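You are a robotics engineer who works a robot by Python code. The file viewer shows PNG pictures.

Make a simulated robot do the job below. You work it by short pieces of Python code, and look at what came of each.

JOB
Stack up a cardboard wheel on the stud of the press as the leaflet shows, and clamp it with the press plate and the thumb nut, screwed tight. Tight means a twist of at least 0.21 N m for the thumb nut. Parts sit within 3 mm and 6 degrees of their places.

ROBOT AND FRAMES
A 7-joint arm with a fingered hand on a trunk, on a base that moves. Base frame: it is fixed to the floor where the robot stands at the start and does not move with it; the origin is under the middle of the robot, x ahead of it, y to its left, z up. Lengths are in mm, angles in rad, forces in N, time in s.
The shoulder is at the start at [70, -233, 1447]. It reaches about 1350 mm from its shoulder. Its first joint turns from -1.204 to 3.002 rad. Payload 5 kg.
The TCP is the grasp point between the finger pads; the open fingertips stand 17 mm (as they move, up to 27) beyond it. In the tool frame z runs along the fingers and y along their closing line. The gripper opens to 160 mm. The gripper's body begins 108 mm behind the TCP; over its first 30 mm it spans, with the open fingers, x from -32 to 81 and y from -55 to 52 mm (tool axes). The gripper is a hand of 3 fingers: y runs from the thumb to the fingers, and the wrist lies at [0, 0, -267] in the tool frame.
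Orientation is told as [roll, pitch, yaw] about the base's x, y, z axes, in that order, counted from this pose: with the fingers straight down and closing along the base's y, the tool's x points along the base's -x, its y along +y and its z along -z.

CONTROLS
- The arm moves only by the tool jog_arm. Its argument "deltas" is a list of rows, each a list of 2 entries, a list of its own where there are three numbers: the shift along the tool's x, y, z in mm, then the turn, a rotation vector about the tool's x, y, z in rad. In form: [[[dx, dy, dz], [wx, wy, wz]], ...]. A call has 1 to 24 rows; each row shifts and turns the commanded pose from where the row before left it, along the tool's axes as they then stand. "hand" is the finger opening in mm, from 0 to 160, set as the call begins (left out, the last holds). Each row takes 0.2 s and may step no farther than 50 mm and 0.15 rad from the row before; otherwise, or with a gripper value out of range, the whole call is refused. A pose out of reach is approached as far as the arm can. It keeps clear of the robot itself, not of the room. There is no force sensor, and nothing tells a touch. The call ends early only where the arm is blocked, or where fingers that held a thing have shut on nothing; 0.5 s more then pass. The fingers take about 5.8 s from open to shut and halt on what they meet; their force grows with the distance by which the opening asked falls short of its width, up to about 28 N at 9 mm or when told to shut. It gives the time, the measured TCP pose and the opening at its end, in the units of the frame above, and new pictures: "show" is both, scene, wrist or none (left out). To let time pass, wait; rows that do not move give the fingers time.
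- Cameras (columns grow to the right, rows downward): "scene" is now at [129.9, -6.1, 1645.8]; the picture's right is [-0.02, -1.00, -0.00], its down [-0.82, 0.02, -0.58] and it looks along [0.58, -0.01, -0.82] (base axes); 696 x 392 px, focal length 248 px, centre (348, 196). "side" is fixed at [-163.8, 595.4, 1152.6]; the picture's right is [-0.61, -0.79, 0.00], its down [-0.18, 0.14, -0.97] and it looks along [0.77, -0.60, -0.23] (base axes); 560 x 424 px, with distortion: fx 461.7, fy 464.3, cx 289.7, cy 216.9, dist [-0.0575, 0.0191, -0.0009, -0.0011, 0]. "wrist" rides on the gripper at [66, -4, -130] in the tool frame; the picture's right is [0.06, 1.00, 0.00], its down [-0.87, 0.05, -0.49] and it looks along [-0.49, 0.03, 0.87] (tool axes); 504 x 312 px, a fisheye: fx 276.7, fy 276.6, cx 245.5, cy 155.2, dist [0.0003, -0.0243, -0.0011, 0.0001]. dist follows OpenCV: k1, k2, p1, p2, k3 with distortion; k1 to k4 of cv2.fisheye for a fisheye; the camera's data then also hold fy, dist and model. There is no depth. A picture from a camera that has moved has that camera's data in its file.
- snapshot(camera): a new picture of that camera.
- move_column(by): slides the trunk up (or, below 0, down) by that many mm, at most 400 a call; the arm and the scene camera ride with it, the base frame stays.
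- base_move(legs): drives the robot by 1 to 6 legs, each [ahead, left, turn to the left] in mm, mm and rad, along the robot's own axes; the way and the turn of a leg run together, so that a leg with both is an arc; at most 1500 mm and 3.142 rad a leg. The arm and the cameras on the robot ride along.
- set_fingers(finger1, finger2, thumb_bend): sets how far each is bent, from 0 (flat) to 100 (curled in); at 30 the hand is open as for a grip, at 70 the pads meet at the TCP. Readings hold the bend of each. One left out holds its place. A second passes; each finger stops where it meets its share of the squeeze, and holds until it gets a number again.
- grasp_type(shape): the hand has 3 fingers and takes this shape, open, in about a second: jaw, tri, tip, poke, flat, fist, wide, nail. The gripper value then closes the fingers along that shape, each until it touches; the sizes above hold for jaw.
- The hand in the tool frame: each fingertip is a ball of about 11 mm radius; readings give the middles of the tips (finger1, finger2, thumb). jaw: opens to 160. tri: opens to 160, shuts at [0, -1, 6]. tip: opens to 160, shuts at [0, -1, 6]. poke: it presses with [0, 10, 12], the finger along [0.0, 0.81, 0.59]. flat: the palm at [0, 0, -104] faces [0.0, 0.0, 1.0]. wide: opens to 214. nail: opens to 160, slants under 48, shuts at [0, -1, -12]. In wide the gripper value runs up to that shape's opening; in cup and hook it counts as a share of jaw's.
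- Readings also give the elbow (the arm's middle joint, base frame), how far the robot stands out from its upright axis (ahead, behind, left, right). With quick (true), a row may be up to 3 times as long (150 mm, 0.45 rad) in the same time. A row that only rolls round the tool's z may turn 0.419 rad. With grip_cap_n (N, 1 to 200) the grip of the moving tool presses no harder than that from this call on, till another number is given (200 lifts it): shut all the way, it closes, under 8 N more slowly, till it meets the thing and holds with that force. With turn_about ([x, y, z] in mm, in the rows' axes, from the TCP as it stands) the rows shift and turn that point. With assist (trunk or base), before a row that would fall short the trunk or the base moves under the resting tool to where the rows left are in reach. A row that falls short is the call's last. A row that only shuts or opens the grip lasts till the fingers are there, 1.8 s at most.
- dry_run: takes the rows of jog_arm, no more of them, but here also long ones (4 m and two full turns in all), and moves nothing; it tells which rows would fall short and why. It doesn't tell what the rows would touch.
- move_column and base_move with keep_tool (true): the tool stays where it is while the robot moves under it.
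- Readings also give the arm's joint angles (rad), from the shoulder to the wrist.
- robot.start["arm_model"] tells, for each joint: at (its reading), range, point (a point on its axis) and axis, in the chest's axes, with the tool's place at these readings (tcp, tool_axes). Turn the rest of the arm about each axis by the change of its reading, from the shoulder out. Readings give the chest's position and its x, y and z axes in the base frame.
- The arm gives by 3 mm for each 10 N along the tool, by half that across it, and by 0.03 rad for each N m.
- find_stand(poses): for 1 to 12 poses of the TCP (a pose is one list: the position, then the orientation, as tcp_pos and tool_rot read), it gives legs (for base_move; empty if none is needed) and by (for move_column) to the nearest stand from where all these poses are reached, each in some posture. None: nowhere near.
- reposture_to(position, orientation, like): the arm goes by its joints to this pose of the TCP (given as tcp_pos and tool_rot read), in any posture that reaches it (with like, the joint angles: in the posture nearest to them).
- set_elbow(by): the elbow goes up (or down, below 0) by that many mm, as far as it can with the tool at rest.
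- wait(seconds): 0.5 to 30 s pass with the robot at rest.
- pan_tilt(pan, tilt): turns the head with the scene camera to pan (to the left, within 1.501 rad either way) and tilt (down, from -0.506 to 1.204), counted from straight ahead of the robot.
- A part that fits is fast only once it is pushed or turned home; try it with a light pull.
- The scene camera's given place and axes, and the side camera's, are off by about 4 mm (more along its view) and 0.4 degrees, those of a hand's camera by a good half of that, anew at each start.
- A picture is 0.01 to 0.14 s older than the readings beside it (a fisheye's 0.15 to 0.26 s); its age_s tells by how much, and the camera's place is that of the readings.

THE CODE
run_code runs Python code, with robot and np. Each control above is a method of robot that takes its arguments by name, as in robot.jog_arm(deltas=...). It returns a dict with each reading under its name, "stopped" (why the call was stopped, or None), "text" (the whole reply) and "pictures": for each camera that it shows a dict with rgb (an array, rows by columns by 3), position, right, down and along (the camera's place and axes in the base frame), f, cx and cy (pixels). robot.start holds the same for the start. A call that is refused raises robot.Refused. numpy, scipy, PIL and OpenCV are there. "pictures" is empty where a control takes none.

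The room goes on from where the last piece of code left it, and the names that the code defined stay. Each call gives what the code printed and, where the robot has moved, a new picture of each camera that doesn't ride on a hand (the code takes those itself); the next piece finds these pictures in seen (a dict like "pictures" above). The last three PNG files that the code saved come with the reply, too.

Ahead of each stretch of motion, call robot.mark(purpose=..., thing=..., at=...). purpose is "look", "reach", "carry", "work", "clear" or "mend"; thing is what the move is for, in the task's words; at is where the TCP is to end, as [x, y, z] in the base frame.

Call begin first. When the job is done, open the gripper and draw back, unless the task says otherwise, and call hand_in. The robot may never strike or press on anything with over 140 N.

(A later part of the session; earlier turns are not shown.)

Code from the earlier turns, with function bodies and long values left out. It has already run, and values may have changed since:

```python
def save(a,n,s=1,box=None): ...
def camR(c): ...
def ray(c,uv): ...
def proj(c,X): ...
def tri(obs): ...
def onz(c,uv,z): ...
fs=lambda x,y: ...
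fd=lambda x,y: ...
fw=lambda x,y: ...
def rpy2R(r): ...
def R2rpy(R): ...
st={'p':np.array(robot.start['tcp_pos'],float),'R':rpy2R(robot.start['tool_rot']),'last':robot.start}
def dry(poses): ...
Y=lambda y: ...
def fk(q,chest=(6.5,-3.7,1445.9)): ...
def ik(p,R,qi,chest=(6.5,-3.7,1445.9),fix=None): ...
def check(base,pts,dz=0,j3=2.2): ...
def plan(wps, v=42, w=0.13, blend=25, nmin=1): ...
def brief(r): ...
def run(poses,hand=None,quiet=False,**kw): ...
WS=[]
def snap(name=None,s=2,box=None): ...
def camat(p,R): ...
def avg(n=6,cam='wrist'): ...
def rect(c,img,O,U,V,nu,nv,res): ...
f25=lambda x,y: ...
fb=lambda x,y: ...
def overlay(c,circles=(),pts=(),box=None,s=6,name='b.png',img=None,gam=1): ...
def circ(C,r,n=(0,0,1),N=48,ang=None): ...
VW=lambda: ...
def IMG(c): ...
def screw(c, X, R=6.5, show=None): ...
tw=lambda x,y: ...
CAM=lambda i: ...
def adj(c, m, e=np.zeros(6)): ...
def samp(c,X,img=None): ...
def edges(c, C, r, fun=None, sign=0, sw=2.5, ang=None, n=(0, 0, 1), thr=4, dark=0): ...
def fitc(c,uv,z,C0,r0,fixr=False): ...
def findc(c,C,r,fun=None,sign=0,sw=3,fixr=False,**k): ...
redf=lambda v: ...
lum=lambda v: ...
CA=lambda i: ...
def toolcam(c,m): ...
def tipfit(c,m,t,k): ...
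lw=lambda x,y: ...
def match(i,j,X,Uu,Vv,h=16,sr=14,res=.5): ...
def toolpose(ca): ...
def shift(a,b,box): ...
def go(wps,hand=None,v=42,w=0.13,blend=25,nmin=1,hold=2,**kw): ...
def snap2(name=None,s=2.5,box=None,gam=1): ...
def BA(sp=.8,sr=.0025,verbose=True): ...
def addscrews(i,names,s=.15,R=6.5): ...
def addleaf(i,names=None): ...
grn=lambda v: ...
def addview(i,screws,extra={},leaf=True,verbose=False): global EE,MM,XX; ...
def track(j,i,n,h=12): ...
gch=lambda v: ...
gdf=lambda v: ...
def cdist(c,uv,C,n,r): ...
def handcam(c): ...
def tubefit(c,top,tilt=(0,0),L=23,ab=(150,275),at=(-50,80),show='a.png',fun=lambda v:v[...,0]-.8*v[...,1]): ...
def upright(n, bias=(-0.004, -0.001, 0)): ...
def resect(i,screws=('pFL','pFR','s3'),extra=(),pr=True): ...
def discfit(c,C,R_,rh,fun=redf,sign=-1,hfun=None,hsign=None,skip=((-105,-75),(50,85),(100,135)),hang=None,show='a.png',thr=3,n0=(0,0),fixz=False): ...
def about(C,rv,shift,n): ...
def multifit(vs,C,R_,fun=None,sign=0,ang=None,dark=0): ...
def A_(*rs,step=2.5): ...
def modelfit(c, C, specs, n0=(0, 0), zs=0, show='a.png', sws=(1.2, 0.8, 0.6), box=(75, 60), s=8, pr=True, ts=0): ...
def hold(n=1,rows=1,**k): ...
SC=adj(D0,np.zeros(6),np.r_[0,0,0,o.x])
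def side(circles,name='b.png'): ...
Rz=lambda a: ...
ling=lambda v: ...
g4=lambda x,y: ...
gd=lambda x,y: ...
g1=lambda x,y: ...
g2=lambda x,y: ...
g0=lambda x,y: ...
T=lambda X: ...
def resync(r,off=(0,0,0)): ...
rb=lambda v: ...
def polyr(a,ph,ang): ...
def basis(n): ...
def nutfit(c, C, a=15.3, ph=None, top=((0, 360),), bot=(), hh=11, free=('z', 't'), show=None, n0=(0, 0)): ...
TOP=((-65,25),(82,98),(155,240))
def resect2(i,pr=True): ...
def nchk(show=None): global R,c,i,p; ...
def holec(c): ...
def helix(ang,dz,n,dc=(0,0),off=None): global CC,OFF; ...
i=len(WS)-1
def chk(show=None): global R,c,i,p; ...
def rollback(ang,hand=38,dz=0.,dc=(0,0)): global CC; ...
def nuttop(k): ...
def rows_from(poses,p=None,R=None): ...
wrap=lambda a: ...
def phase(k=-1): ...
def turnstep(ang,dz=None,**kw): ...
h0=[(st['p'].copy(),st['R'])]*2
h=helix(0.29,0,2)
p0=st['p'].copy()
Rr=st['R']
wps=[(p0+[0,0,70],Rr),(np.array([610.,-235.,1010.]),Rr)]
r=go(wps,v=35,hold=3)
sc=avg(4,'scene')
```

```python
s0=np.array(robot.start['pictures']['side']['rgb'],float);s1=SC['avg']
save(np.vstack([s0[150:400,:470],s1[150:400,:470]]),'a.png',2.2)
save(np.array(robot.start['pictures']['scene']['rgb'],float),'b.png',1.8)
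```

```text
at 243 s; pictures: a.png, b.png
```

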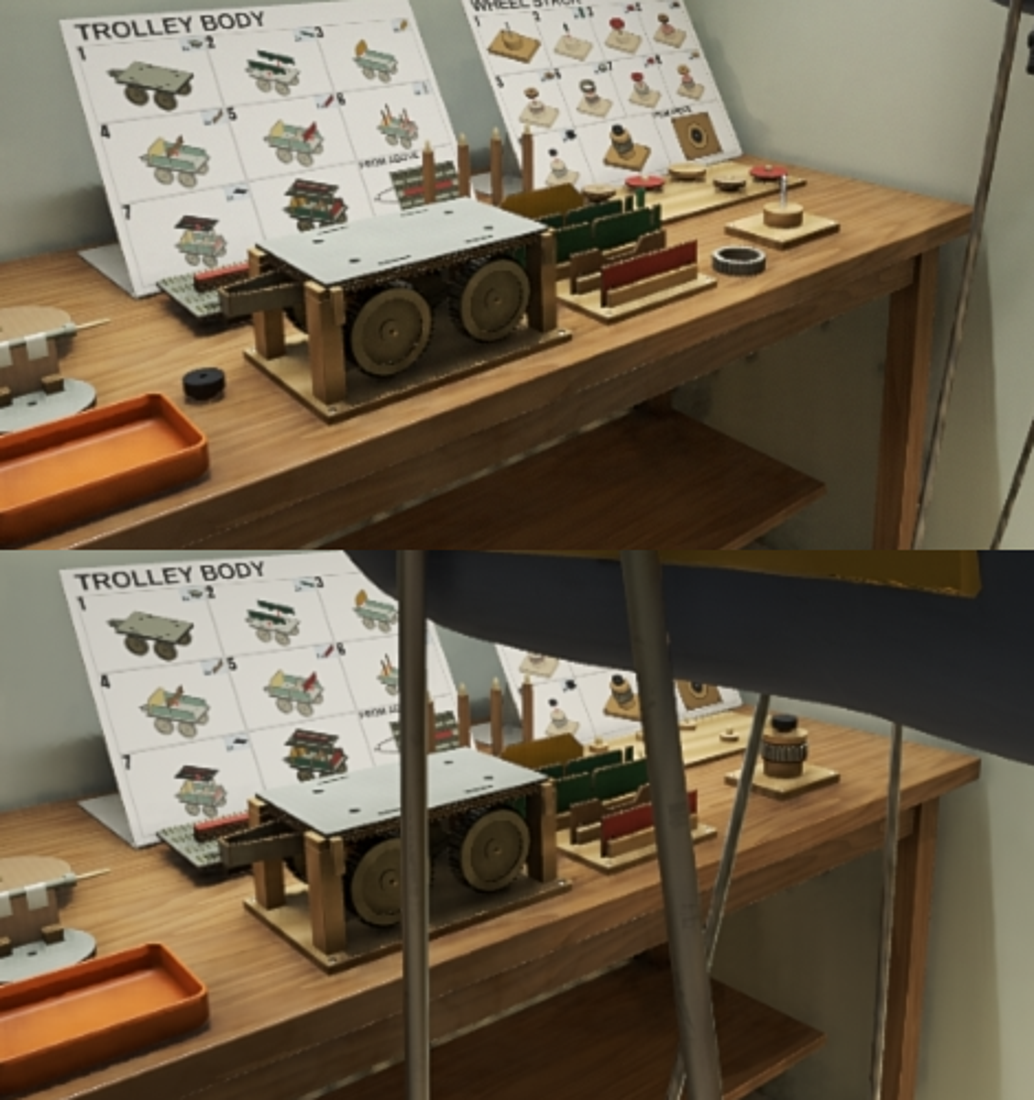

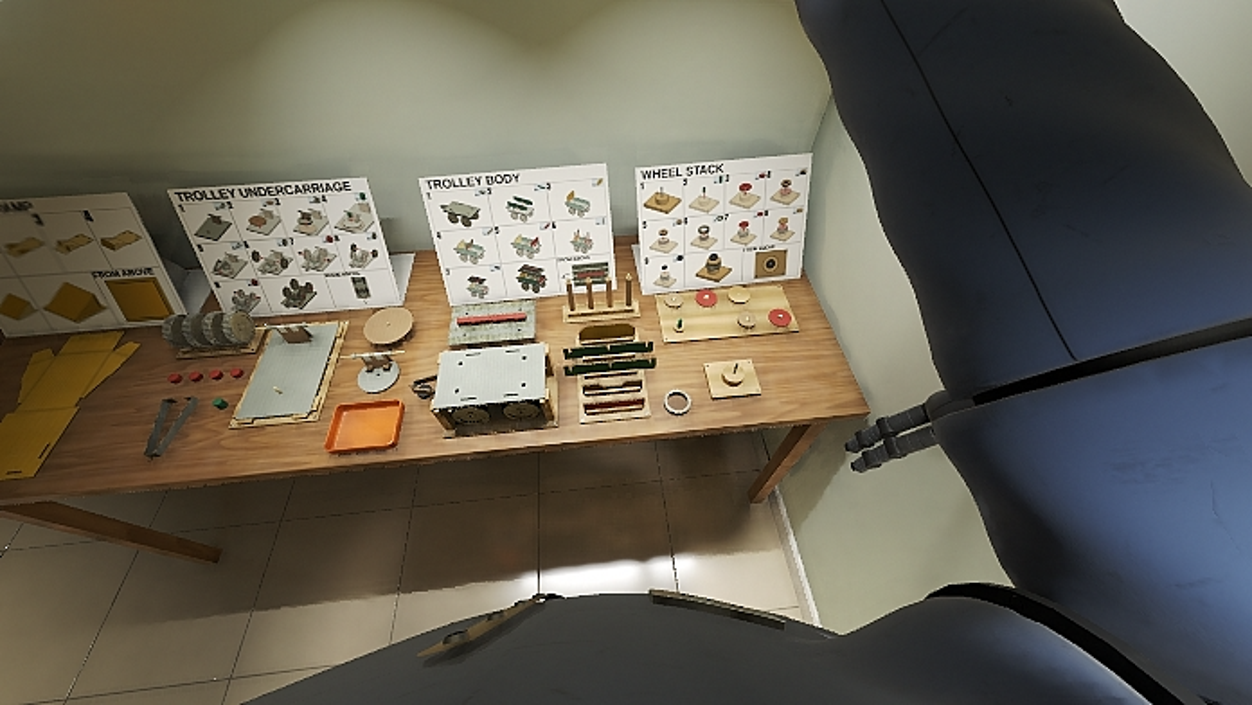

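Request:
hand_in()

```text
Handed in.
```

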